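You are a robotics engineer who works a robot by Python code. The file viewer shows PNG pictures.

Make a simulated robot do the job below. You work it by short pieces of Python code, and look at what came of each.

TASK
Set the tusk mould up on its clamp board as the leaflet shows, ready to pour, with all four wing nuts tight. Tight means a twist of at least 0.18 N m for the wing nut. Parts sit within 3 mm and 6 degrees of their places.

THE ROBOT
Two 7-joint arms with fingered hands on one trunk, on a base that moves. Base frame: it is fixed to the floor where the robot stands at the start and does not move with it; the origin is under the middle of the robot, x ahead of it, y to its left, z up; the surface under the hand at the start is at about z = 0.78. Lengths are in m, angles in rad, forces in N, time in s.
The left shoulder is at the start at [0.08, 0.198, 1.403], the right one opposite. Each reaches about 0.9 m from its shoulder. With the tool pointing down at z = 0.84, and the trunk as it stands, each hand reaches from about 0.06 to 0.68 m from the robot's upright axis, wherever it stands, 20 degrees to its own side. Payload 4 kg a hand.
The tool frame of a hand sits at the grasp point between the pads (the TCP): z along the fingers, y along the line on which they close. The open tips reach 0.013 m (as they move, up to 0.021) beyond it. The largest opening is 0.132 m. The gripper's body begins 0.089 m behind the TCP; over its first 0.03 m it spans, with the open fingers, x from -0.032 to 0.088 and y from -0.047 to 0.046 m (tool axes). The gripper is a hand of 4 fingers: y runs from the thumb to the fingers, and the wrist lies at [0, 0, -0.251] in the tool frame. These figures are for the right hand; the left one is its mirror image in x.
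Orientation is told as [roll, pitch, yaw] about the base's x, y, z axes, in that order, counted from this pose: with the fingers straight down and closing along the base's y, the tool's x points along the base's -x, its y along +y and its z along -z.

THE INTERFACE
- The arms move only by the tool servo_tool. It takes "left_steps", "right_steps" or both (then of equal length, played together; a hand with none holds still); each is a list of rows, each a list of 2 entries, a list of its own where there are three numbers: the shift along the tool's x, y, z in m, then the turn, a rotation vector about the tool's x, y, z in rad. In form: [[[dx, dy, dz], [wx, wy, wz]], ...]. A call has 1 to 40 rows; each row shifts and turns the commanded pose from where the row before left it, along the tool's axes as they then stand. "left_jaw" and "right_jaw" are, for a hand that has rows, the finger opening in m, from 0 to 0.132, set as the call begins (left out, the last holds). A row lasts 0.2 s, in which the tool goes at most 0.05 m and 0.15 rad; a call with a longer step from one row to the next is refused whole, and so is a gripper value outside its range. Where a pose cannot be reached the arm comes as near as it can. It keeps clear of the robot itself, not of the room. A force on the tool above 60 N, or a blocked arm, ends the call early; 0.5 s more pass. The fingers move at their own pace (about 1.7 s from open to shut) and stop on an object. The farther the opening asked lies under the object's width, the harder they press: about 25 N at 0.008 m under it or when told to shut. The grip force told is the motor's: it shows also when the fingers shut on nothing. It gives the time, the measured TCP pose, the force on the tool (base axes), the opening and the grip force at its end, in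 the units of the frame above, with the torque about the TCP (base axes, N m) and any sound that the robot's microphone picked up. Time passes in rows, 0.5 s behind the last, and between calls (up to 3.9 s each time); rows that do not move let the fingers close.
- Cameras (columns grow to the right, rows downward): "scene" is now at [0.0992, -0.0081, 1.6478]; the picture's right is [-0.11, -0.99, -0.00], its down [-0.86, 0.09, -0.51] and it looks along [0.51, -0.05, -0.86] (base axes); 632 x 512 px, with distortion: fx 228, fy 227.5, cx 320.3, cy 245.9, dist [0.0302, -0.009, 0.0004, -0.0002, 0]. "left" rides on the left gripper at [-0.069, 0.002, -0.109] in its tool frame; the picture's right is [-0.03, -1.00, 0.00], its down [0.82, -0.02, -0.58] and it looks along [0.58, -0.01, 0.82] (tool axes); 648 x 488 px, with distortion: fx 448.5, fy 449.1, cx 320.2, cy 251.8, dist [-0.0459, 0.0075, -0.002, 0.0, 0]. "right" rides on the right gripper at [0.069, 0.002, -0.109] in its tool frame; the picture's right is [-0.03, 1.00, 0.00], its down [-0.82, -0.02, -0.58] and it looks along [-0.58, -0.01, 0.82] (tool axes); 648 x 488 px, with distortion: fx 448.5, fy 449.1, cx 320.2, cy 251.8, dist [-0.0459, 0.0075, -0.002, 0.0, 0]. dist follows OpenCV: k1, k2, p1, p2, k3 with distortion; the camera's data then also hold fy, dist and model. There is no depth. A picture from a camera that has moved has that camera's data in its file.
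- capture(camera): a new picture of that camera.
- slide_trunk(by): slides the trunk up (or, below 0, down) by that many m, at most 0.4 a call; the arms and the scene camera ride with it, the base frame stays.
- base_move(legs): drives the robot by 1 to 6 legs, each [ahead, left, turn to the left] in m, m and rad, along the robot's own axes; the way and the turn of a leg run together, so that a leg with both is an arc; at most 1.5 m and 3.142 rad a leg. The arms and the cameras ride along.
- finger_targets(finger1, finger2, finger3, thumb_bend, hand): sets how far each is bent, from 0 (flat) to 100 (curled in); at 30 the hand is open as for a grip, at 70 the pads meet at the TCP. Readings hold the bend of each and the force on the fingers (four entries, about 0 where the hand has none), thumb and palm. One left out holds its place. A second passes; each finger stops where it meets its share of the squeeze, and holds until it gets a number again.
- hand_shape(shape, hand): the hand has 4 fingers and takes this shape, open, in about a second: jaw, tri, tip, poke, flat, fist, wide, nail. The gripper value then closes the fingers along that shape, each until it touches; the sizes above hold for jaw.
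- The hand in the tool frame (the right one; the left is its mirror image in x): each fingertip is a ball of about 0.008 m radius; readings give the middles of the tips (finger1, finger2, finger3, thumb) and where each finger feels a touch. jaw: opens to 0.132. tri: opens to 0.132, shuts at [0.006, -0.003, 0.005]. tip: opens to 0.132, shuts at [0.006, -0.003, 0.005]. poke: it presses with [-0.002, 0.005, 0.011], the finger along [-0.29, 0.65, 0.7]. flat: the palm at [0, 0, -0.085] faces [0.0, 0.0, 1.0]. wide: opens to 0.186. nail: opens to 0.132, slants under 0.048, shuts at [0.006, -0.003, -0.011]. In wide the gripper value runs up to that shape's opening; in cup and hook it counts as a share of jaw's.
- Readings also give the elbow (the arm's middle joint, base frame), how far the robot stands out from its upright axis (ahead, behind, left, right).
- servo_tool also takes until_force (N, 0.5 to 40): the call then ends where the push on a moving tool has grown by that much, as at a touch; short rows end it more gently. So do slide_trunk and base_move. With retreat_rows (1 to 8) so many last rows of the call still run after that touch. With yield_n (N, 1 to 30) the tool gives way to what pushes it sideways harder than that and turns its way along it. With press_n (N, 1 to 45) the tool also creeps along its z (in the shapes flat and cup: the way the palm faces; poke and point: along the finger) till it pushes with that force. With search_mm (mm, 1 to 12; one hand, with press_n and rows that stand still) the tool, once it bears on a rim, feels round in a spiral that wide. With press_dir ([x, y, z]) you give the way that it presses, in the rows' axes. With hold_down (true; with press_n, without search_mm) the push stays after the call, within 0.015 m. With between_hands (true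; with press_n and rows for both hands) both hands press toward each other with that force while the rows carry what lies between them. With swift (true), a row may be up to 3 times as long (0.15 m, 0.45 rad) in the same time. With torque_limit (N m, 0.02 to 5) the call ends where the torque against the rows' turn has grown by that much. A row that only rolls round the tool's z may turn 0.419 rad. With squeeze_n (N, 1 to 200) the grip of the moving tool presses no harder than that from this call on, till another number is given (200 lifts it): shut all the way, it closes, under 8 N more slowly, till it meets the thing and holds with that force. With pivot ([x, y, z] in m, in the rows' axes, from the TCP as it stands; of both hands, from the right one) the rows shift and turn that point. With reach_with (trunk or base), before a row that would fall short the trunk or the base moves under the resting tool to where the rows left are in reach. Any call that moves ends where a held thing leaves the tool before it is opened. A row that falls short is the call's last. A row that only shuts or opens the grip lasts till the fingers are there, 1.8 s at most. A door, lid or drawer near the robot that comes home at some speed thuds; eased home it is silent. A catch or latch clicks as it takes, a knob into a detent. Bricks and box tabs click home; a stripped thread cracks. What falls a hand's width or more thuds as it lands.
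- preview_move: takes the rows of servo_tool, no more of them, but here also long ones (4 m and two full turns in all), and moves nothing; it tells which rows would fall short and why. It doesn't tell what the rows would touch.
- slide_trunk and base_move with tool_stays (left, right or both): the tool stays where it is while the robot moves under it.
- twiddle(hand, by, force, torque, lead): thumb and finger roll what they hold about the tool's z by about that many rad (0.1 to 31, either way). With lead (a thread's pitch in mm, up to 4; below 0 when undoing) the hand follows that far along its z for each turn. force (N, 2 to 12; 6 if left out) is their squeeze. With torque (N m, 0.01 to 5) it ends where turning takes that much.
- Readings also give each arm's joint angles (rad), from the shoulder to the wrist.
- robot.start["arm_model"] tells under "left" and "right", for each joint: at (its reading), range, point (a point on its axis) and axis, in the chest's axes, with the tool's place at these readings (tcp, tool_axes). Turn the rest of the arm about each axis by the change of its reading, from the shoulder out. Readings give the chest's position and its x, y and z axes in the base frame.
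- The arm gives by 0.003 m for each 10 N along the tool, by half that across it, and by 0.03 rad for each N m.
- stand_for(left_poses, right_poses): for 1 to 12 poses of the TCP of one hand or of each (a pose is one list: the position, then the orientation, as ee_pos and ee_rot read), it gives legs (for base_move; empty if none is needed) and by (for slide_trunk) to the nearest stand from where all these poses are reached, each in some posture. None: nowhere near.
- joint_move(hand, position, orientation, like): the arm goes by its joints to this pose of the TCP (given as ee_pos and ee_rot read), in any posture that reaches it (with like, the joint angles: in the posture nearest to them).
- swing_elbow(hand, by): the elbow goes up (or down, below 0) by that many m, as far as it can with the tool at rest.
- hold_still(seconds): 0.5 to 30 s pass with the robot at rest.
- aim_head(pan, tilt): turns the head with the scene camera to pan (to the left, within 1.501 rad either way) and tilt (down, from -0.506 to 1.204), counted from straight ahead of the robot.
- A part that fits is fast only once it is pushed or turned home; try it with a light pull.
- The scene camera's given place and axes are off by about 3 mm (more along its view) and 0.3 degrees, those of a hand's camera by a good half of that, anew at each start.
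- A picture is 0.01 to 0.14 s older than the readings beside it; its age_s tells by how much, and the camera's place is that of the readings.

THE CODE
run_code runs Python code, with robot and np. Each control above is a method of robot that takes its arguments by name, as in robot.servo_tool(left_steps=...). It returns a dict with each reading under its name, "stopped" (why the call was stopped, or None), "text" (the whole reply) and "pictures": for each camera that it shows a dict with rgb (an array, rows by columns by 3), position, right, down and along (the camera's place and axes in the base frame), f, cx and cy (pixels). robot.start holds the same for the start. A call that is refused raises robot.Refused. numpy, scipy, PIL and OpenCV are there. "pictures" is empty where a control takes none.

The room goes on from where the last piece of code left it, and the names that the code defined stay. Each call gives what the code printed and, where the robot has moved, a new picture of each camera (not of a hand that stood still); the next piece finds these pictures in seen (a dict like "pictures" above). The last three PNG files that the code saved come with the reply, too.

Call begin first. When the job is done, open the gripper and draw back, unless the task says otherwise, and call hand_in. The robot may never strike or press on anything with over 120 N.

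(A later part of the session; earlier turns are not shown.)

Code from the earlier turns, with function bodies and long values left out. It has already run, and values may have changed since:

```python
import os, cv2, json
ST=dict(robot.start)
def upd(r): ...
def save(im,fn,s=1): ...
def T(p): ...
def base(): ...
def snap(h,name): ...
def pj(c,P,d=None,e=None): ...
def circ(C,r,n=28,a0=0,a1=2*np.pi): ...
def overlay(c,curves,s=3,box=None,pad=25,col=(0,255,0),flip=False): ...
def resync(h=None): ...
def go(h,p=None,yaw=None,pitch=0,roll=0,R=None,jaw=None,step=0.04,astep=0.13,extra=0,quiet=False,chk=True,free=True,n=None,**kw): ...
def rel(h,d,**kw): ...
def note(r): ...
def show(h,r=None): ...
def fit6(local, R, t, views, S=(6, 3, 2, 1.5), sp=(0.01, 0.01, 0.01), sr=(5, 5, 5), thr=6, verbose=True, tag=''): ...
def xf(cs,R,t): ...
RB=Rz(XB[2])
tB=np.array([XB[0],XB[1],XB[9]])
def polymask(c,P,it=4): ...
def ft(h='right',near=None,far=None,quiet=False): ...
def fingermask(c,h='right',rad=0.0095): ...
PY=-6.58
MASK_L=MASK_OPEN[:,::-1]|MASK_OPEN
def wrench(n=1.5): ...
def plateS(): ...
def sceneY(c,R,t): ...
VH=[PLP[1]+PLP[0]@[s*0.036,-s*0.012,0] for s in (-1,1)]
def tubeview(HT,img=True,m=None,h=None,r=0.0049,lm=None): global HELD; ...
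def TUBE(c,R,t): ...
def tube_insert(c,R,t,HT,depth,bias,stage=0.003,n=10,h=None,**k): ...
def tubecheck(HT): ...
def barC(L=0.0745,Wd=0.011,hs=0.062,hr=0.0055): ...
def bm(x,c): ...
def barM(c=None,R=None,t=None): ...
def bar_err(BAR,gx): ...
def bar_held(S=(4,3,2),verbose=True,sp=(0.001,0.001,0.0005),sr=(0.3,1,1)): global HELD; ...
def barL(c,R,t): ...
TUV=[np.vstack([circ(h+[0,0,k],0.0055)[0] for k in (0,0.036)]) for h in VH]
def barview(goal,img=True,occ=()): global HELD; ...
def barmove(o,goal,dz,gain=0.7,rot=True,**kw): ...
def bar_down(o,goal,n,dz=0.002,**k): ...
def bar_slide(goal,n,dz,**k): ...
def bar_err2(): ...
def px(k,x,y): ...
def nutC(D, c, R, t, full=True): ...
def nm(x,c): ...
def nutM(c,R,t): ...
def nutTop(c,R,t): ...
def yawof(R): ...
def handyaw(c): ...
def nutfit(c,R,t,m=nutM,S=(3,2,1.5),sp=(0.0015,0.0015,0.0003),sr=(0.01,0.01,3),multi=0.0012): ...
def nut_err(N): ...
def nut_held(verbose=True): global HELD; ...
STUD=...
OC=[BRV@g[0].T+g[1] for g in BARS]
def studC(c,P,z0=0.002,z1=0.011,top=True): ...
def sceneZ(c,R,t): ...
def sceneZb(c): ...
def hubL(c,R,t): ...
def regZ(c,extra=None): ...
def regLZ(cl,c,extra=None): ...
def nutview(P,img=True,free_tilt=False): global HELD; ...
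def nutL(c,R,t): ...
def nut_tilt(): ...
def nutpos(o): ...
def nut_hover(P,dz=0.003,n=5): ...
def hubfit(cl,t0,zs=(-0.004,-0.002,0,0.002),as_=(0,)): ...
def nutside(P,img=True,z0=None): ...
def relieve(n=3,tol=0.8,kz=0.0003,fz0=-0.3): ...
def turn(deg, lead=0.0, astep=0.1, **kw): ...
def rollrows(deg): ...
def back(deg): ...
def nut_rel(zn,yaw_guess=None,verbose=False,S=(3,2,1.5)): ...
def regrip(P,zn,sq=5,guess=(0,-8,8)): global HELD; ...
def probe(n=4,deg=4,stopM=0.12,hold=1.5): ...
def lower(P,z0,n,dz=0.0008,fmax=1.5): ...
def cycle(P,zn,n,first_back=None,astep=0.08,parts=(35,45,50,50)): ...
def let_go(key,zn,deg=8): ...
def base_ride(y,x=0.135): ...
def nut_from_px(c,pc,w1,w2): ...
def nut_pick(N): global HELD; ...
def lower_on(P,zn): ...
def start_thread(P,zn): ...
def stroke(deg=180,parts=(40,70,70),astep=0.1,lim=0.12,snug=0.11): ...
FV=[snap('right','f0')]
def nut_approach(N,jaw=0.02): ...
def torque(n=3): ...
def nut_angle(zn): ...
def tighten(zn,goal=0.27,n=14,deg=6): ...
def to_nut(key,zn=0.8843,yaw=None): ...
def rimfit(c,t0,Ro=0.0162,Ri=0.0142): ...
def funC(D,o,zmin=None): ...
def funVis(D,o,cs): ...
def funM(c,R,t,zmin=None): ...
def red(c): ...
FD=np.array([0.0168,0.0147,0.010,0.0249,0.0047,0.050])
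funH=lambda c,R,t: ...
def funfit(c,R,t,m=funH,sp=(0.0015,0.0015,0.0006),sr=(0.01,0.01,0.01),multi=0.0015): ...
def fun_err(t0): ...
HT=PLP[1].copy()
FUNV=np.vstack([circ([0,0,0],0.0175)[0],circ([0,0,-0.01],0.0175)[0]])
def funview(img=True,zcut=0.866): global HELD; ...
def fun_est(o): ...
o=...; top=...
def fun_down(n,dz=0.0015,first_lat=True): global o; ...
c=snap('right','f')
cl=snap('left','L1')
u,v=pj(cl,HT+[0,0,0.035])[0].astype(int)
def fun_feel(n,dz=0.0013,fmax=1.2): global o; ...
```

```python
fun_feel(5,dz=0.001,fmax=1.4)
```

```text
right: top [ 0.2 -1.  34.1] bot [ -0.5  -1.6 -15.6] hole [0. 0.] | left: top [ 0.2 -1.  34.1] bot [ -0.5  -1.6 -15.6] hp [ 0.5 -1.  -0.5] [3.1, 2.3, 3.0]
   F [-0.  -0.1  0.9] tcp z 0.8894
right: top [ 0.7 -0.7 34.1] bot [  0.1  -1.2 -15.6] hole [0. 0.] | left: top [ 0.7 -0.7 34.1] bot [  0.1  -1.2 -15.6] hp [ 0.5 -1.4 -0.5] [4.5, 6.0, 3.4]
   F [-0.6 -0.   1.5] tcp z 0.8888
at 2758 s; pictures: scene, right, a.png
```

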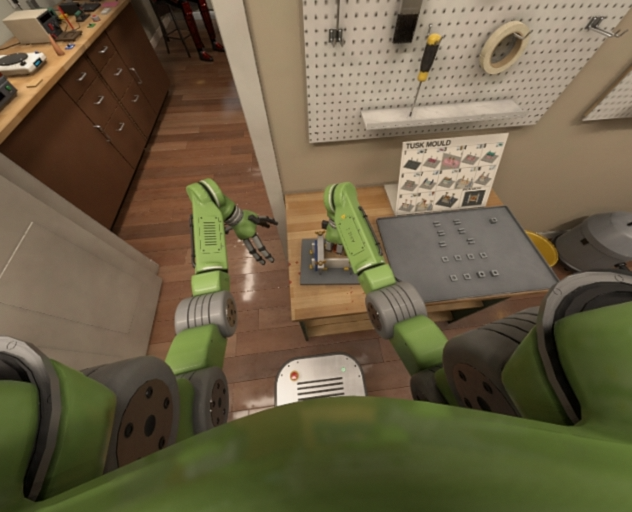

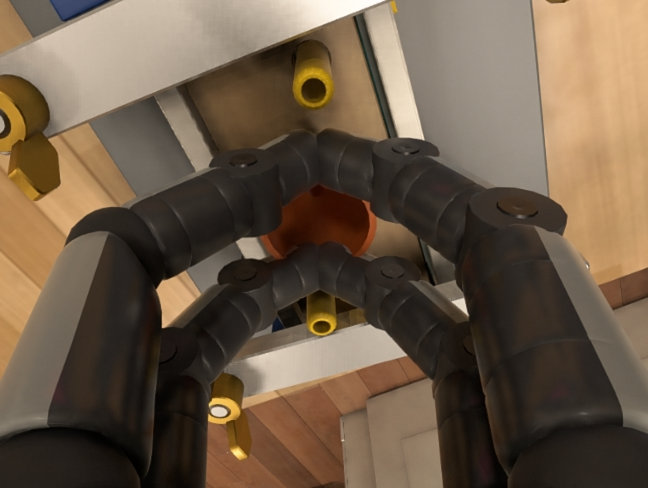

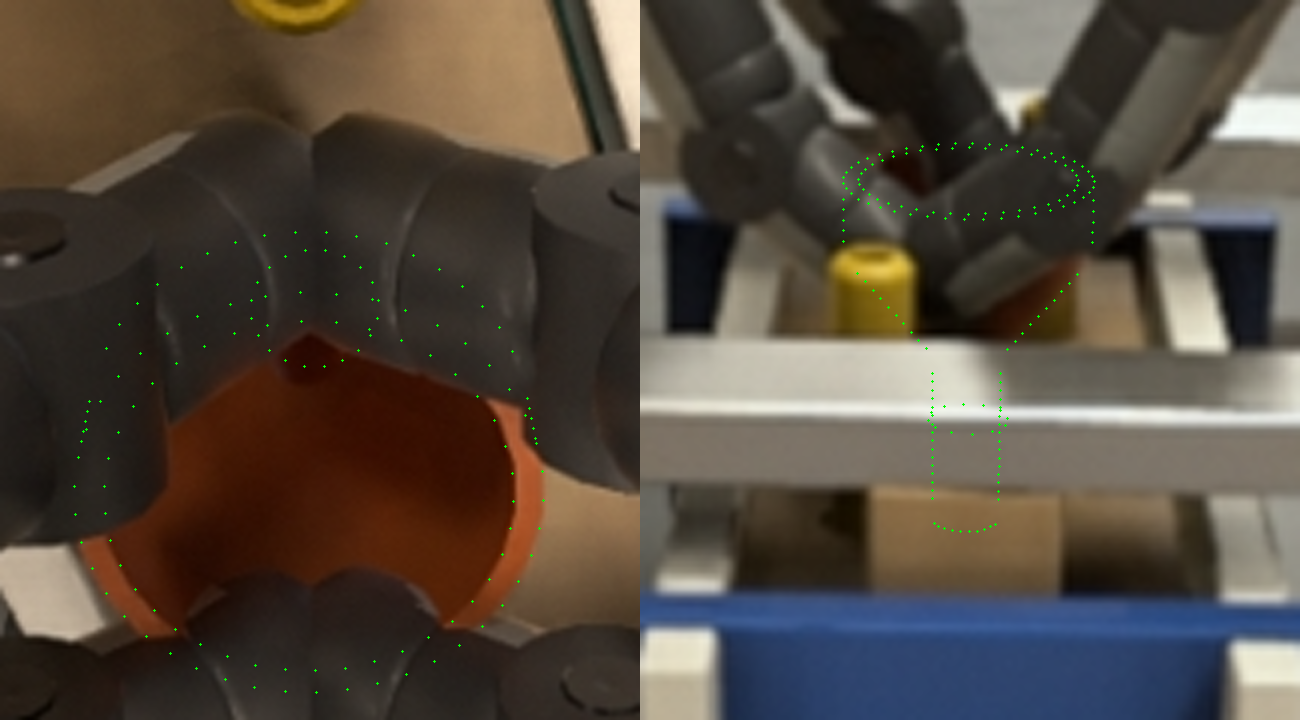

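```python
print(ST['right_bend'],ST['right_fingertips'])
for b in (69,65,61):
    ft(near=b,far=b);print('   F',wrench(0.5)[0].round(1))
c=snap('right','f');cl=snap('left','L1');u,v=pj(cl,HT+[0,0,0.03])[0].astype(int)
save(np.hstack([cv2.resize(c['rgb'][120:300,235:405],None,fx=5,fy=5,interpolation=cv2.INTER_CUBIC),cv2.resize(np.clip(cl['rgb'][v-45:v+45,u-45:u+45][::-1,::-1]*1.5,0,255).astype(np.uint8),None,fx=10,fy=10,interpolation=cv2.INTER_CUBIC)]),'a.png')
```

```text
[72.0, 73.0, 72.0, 71.0] [[0.0186, 0.0026, 0.0033], [-0.0184, 0.0019, 0.0024], [-0.0179, -0.0048, 0.004], [0.018, -0.0052, 0.0036]]
bend [69.0, 68.0, 69.0, 69.0] F [0.6, 0.6, 0.4, 0.0, 0.6, 0.0] tips y [0.0092, 0.01, -0.0086, -0.0085] z [0.0068, 0.0066, 0.0046, 0.0052] [[0.0151, 0.0084, 0.0074], [-0.014, 0.008, 0.0072], [-0.0142, -0.0077, 0.0056], [0.0154, -0.0071, 0.0052]]
   F [-0.1  0.1  0.5]
bend [66.0, 67.0, 68.0, 65.0] F [0.1, 0.1, 0.5, 0.1, 0.5, 0.0] tips y [0.013, 0.0126, -0.0122, -0.0144] z [0.0073, 0.0053, 0.0042, 0.0043] [None, None, [-0.0136, -0.0087, 0.0046], [0.0139, -0.0133, 0.0043]]
   F [-0.  -0.2  0.1]
bend [63.0, 64.0, 64.0, 61.0] F [0.0, 0.1, 0.0, 0.0, 0.1, 0.0] tips y [0.019, 0.0169, -0.0178, -0.0216] z [0.0063, 0.0057, 0.0056, 0.005] None
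   F [-0.1 -0.1  0.2]
at 2763 s; pictures: scene, right, a.png
```

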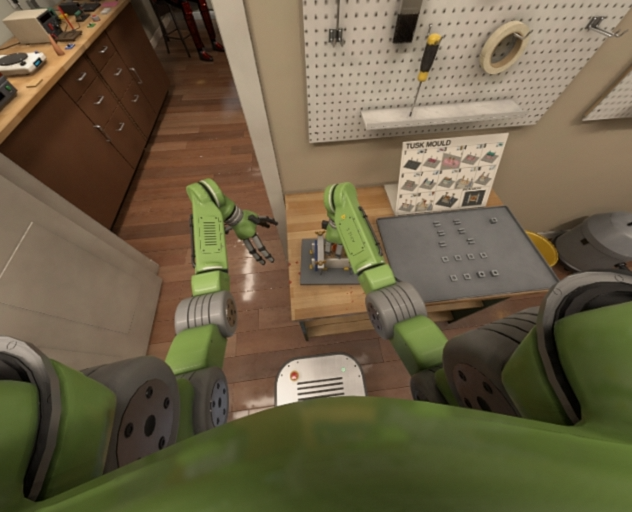

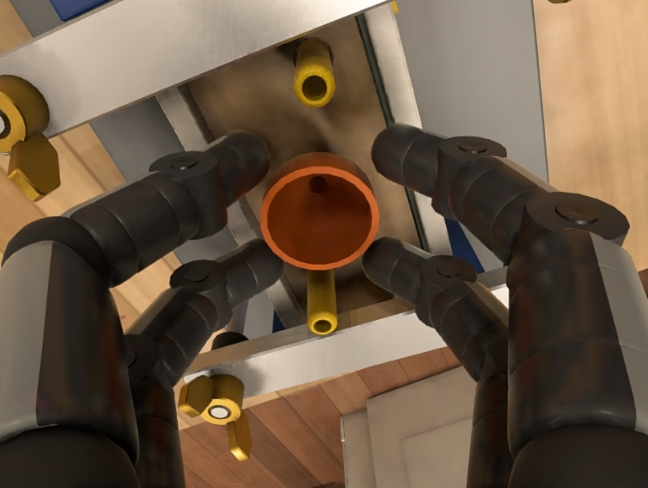

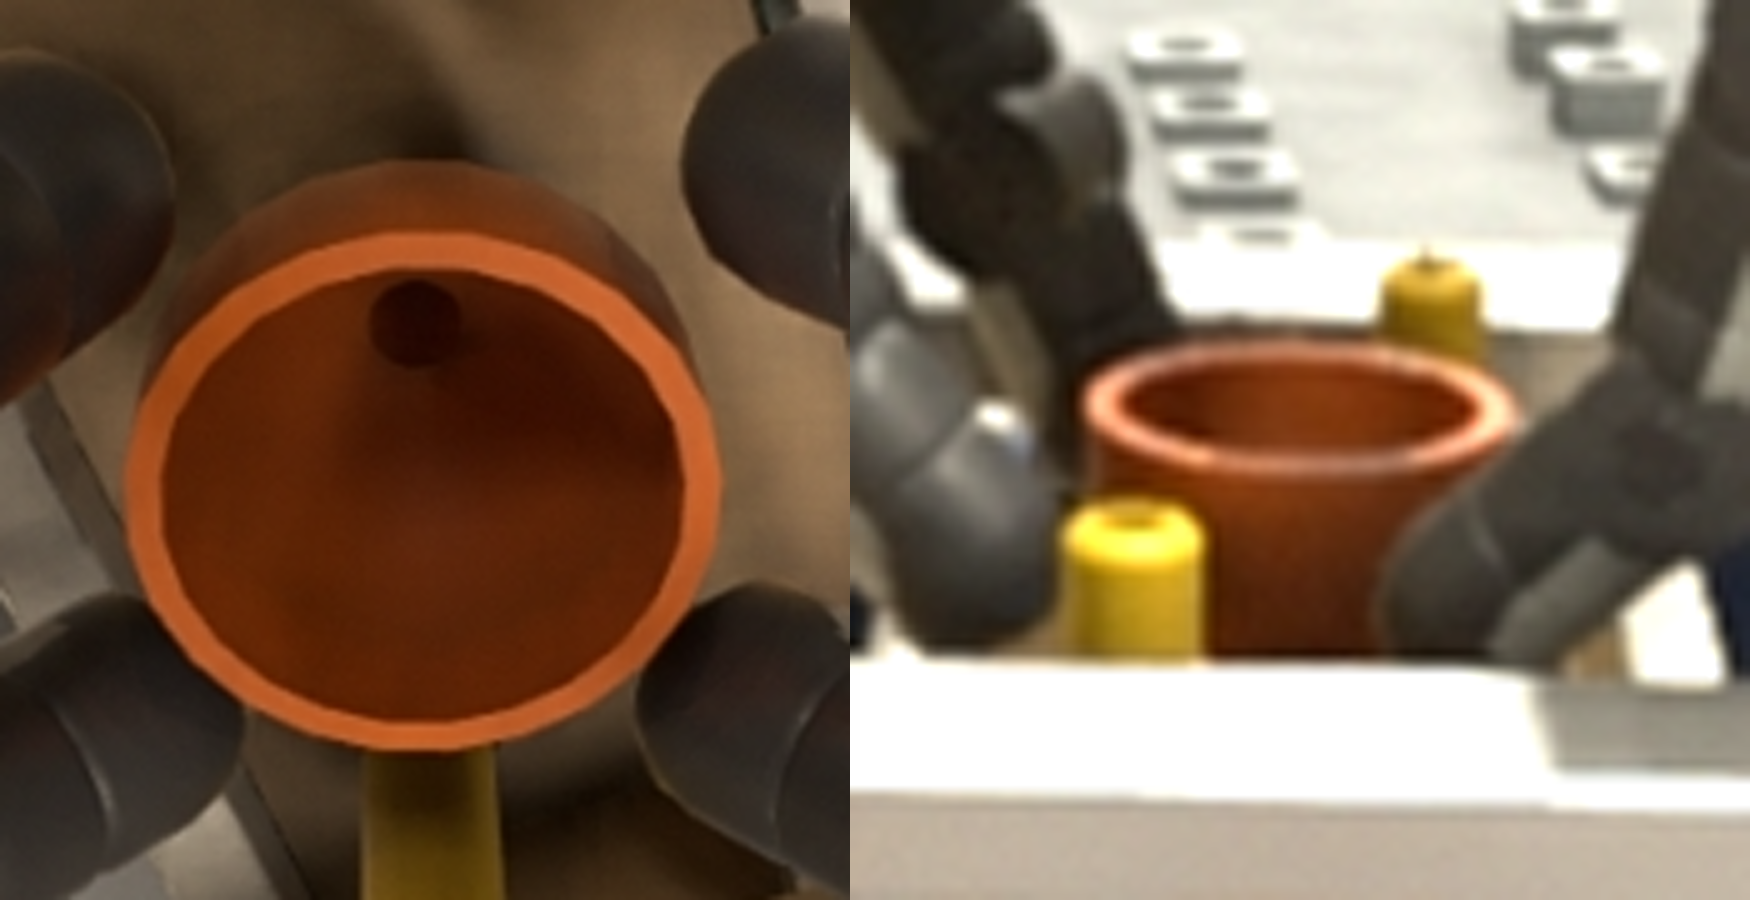

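```python
ft(near=58,far=58)
resync('right');rel('right',[0,0,0.02],step=0.004,quiet=True,until_force=4);rel('right',[0,0,0.06],step=0.015,quiet=True)
FIN=[]
go('right',[0.655,0.40,0.975],yaw=65,jaw=0.132,quiet=True,extra=8);FIN.append(snap('right','z0'))
go('right',[0.675,0.385,0.975],yaw=PY,quiet=True,extra=4);FIN.append(snap('right','z1'))
go('right',[0.66,0.365,0.975],yaw=-80,quiet=True,extra=4);FIN.append(snap('right','z2'))
FINL=snap('left','zl')
save(np.vstack([np.hstack([FIN[0]['rgb'],FIN[1]['rgb']]),np.hstack([FIN[2]['rgb'],FINL['rgb'][::-1,::-1]])]),'a.png')
```

```text
bend [57.0, 57.0, 57.0, 57.0] F [0.0, 0.0, 0.1, 0.0, 0.0, 0.0] tips y [0.03, 0.0299, -0.0295, -0.0292] z [0.0051, 0.005, 0.0052, 0.0048] None
at 2775 s; pictures: scene, right, a.png
```

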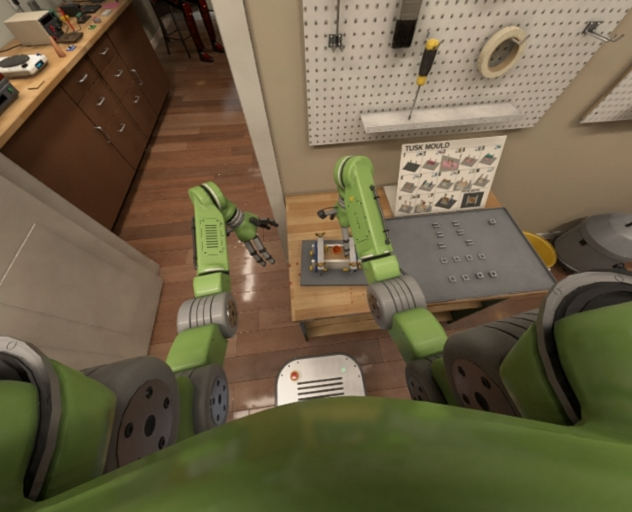

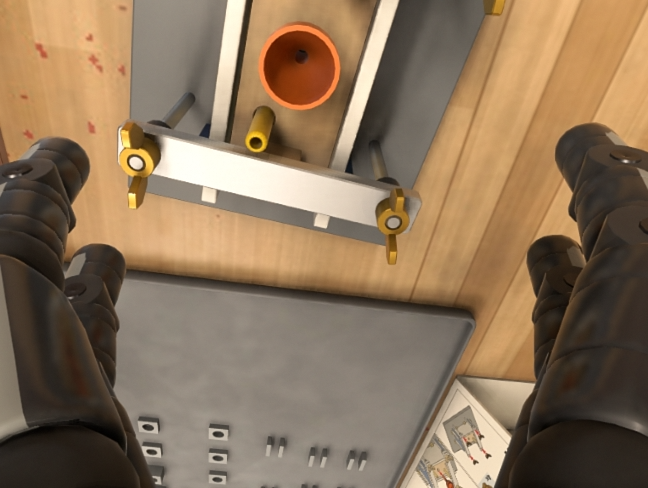

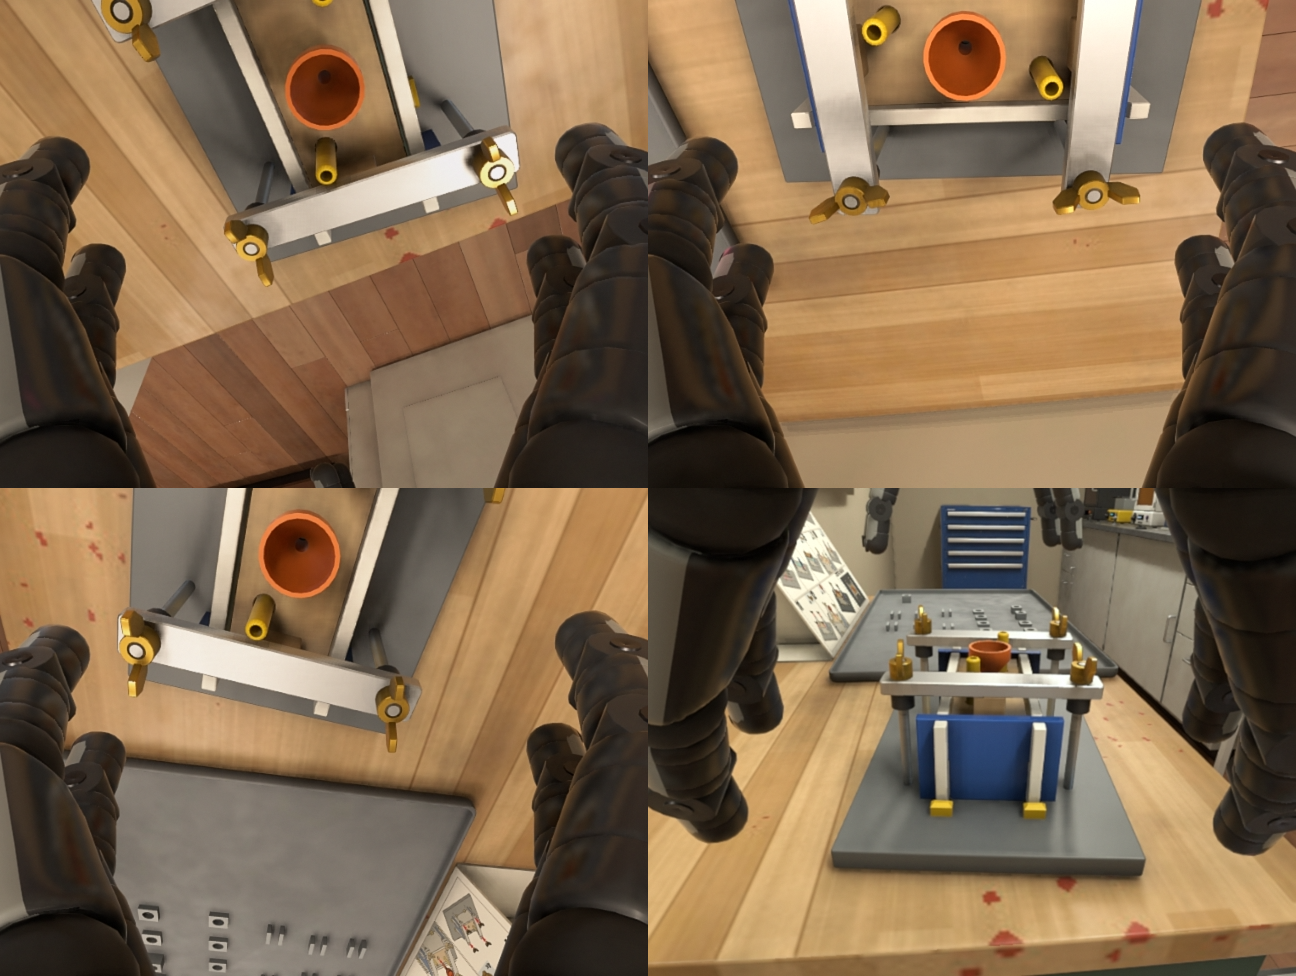

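```python
t0=HT+[0,0,0.033];V=[]
for c in FIN:
    ex=polymask(c,FUNV+t0,3)
    for k in STUD: ex|=polymask(c,np.vstack([circ(np.array(STUD[k])+[0,0,z],0.021)[0] for z in (-0.012,0.01)]),1)
    regZ(c,ex);c['mask']=fingermask(c);V.append(c)
regLZ(FINL,FIN[2],polymask(FINL,FUNV+t0,2));FINL['mask']=MASK_L|polymask(FINL,OC[1],1)|polymask(FINL,TUV[1],1)
mF=lambda c,R,t: funM(c,R,t,zmin=-0.03)
R,t=fit6(mF,np.eye(3),t0,V+[FINL],S=(4,3,2,1.5),sp=(0.002,0.002,0.002),sr=(3,3,0.01),thr=3)
print('funnel top rel hole',(RB.T@(t-HT)*1000).round(1),'tip',(RB.T@(t+R@[0,0,-FD[5]]-HT)*1000).round(1),'tilt deg',np.degrees(RB.T@R[:,2])[:2].round(1))
cs=lambda c:xf(mF(c,R,t),R,t)+[circ([v[0],v[1],0.891],0.0035,12) for v in VH]+[circ(STUD[k],0.003,10) for k in STUD]+xf(sceneZ(c,RB,tB),RB,tB)
u,v=pj(FINL,HT+[0,0,0.01])[0].astype(int)
save(np.hstack([overlay(FIN[1],cs(FIN[1]),2,box=[100,0,560,300]),overlay(FINL,xf(mF(FINL,R,t),R,t),6,box=[u-50,v-40,u+50,v+60],flip=True)]),'a.png')
go('right',[0.60,0.388,1.06],yaw=PY,quiet=True,extra=4);c=snap('right','z3')
top=c['rgb'][20:300,150:500][::-1,::-1];lf=FV[1]['rgb'][290:430,340:520][::-1,::-1]
save(np.hstack([cv2.resize(top,(875,700),interpolation=cv2.INTER_CUBIC),cv2.resize(lf,(900,700),interpolation=cv2.INTER_CUBIC)]),'b.png')
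```

```text
t [0.6461 0.3866 0.8887] rpy [ 0.46 -0.99 -0.  ] n 404 inl 241 med 0.49
funnel top rel hole [-0.2 -1.2 33.1] tip [  0.6  -0.7 -16.6] tilt deg [-0.9 -0.6]
r t=2778 [0.6032 0.3878 1.0564] [ 0.2 -0.1 -9.7] F [-0.5  0.1 -1. ] M [-0.02 -0.01  0.04] w 0.132 g 0.0 [0.0, 0.1, 0.1, 0.0] 
   NOTE: right hand out of reach, approached as far as the arm can: row 10 (row 10: joint 3, 6 at its end (1 is at the shoulder); short by 0.006 m and 0.052 rad)
Traceback (most recent call last):
  File "code282", line 14, in <module>
    go('right',[0.60,0.388,1.06],yaw=PY,quiet=True,extra=4);c=snap('right','z3')
    ~~^^^^^^^^^^^^^^^^^^^^^^^^^^^^^^^^^^^^^^^^^^^^^^^^^^^^^
  File "code29", line 30, in go
    if bad and chk: raise Short(r['stopped'] or 'reach')
                    ^^^^^^^^^^^^^^^^^^^^^^^^^^^^^^^^^^^^
Short: reach
at 2778 s; pictures: scene, right, a.png
```

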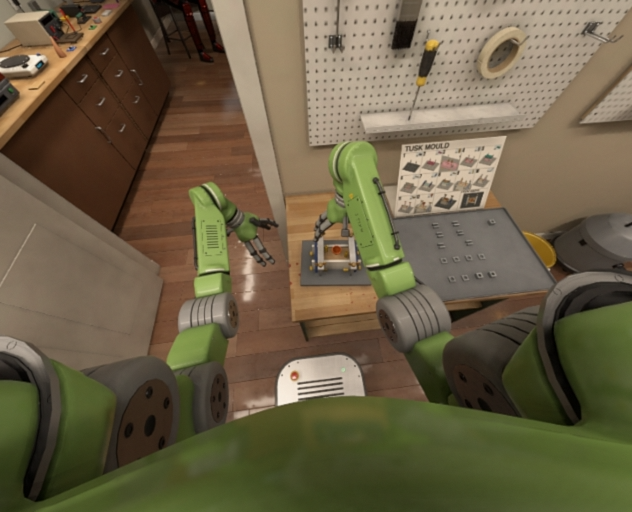

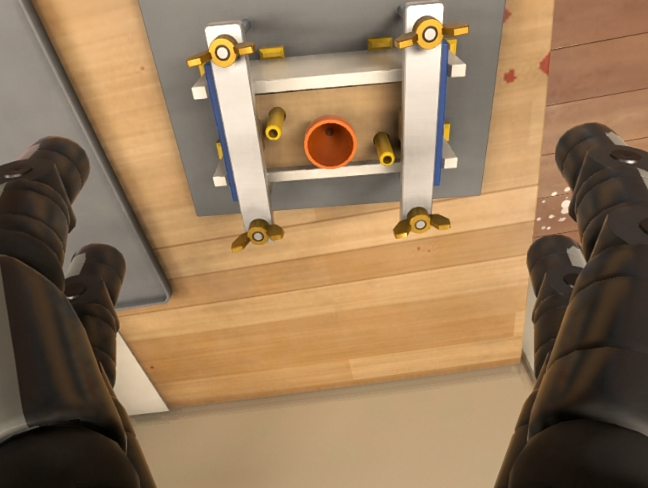

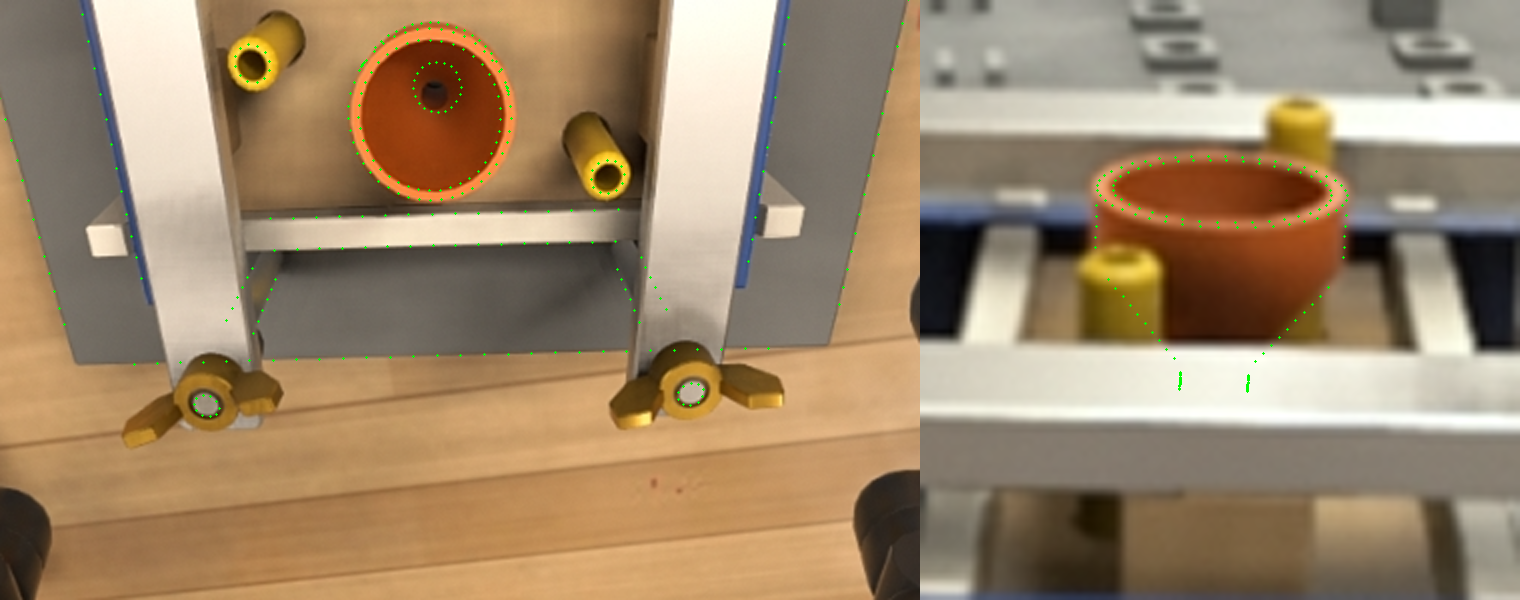

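```python
c=snap('right','z3')
top=c['rgb'][0:280,150:500][::-1,::-1];lf=FV[1]['rgb'][290:430,340:520][::-1,::-1]
save(np.hstack([cv2.resize(top,(875,700),interpolation=cv2.INTER_CUBIC),cv2.resize(lf,(900,700),interpolation=cv2.INTER_CUBIC)]),'b.png')
resync();go('left',[0.66,0.68,1.04],quiet=True,step=0.025)
b,hd=base();r=upd(robot.base_move(legs=[[-0.2,-0.2,0.0]]));note(r);resync();print(base(),r['stopped'])
r=upd(robot.hold_still(seconds=3));show('right');show('left')
s=robot.capture(camera='scene')['pictures']['scene']['rgb'];save(cv2.resize(s[100:320,170:520],None,fx=4,fy=4,interpolation=cv2.INTER_CUBIC),'a.png')
```

```text
(array([-0.0569,  0.3065]), np.float64(-0.6093533192444159)) None
r t=2785 [0.4056 0.1958 1.0554] [ 0.2 -0.1 -9.9] F [ 0.7 -0.6 -0.5] M [-0.01  0.03  0.  ] w 0.132 g 0.1 [0.1, 0.0, 0.1, 0.0] 
l t=2785 [0.4615 0.4835 1.0427] [ 0.2 28.  83.9] F [ 0.2 -0.5 -0.6] M [-0.01 -0.01 -0.05] w 0.1319 g 0.1 [0.0, 0.0, 0.0, 0.1] 
at 2785 s; pictures: scene, right, left, b.png, a.png
```

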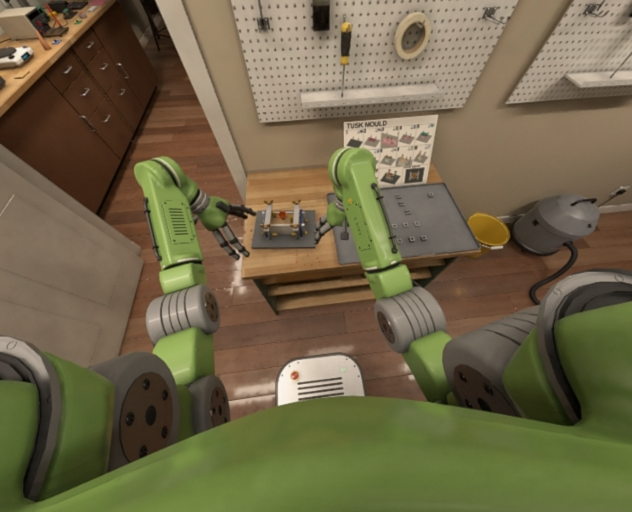

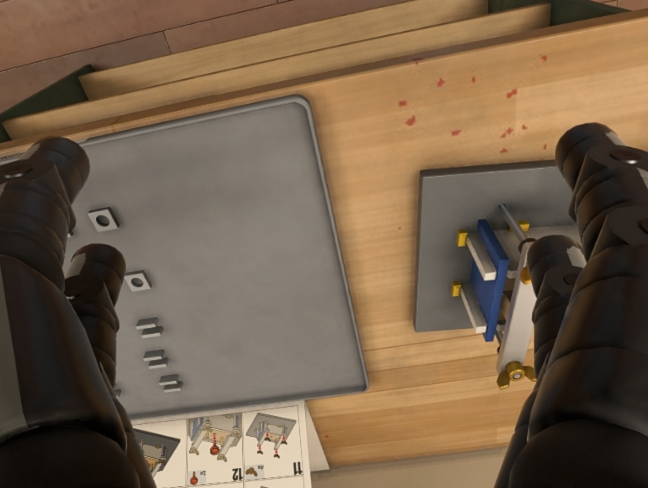

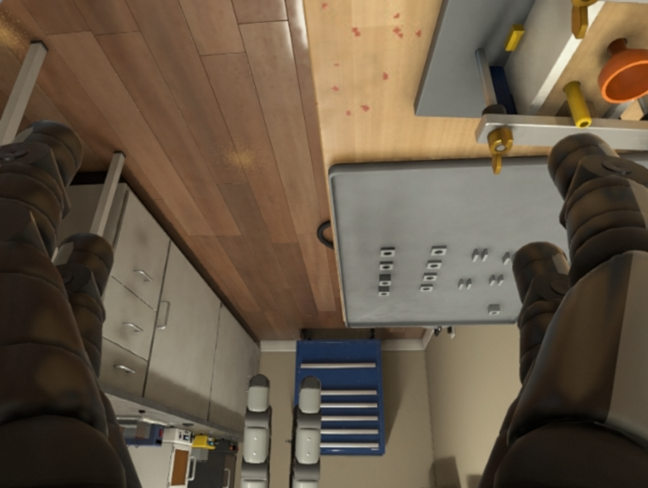

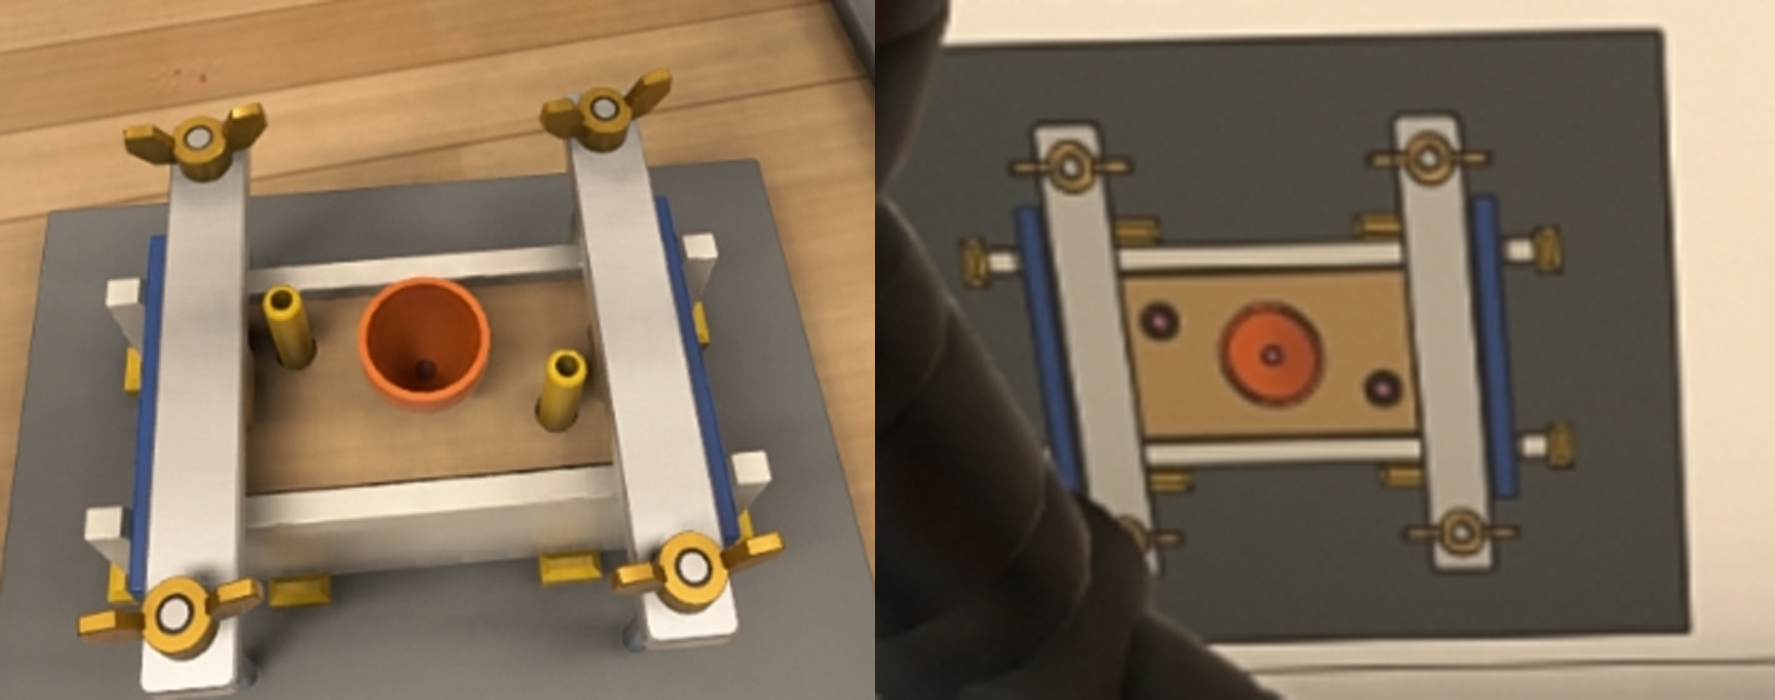

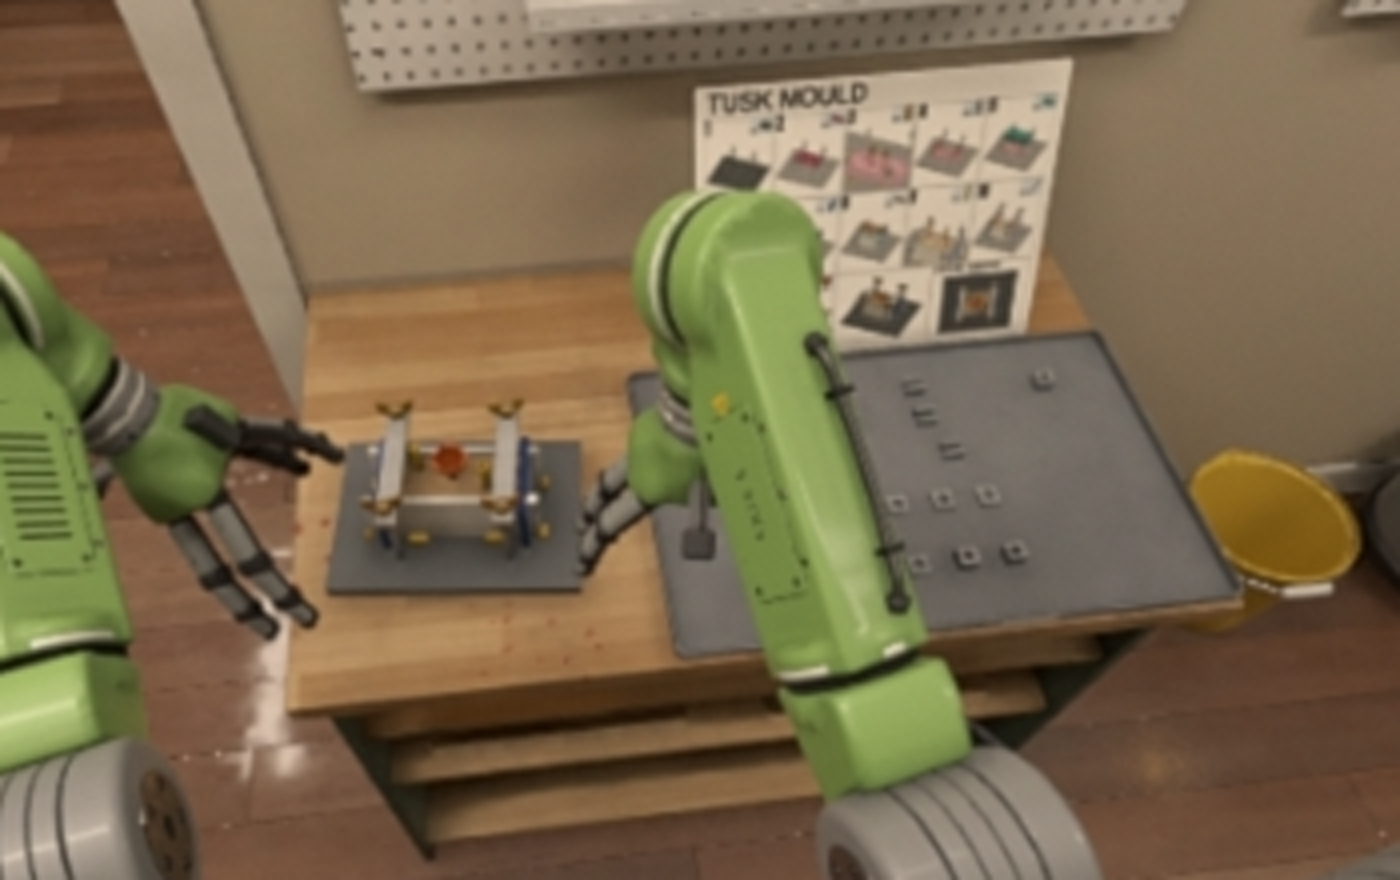

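Request:
hand_in()

```text
Handed in.
```

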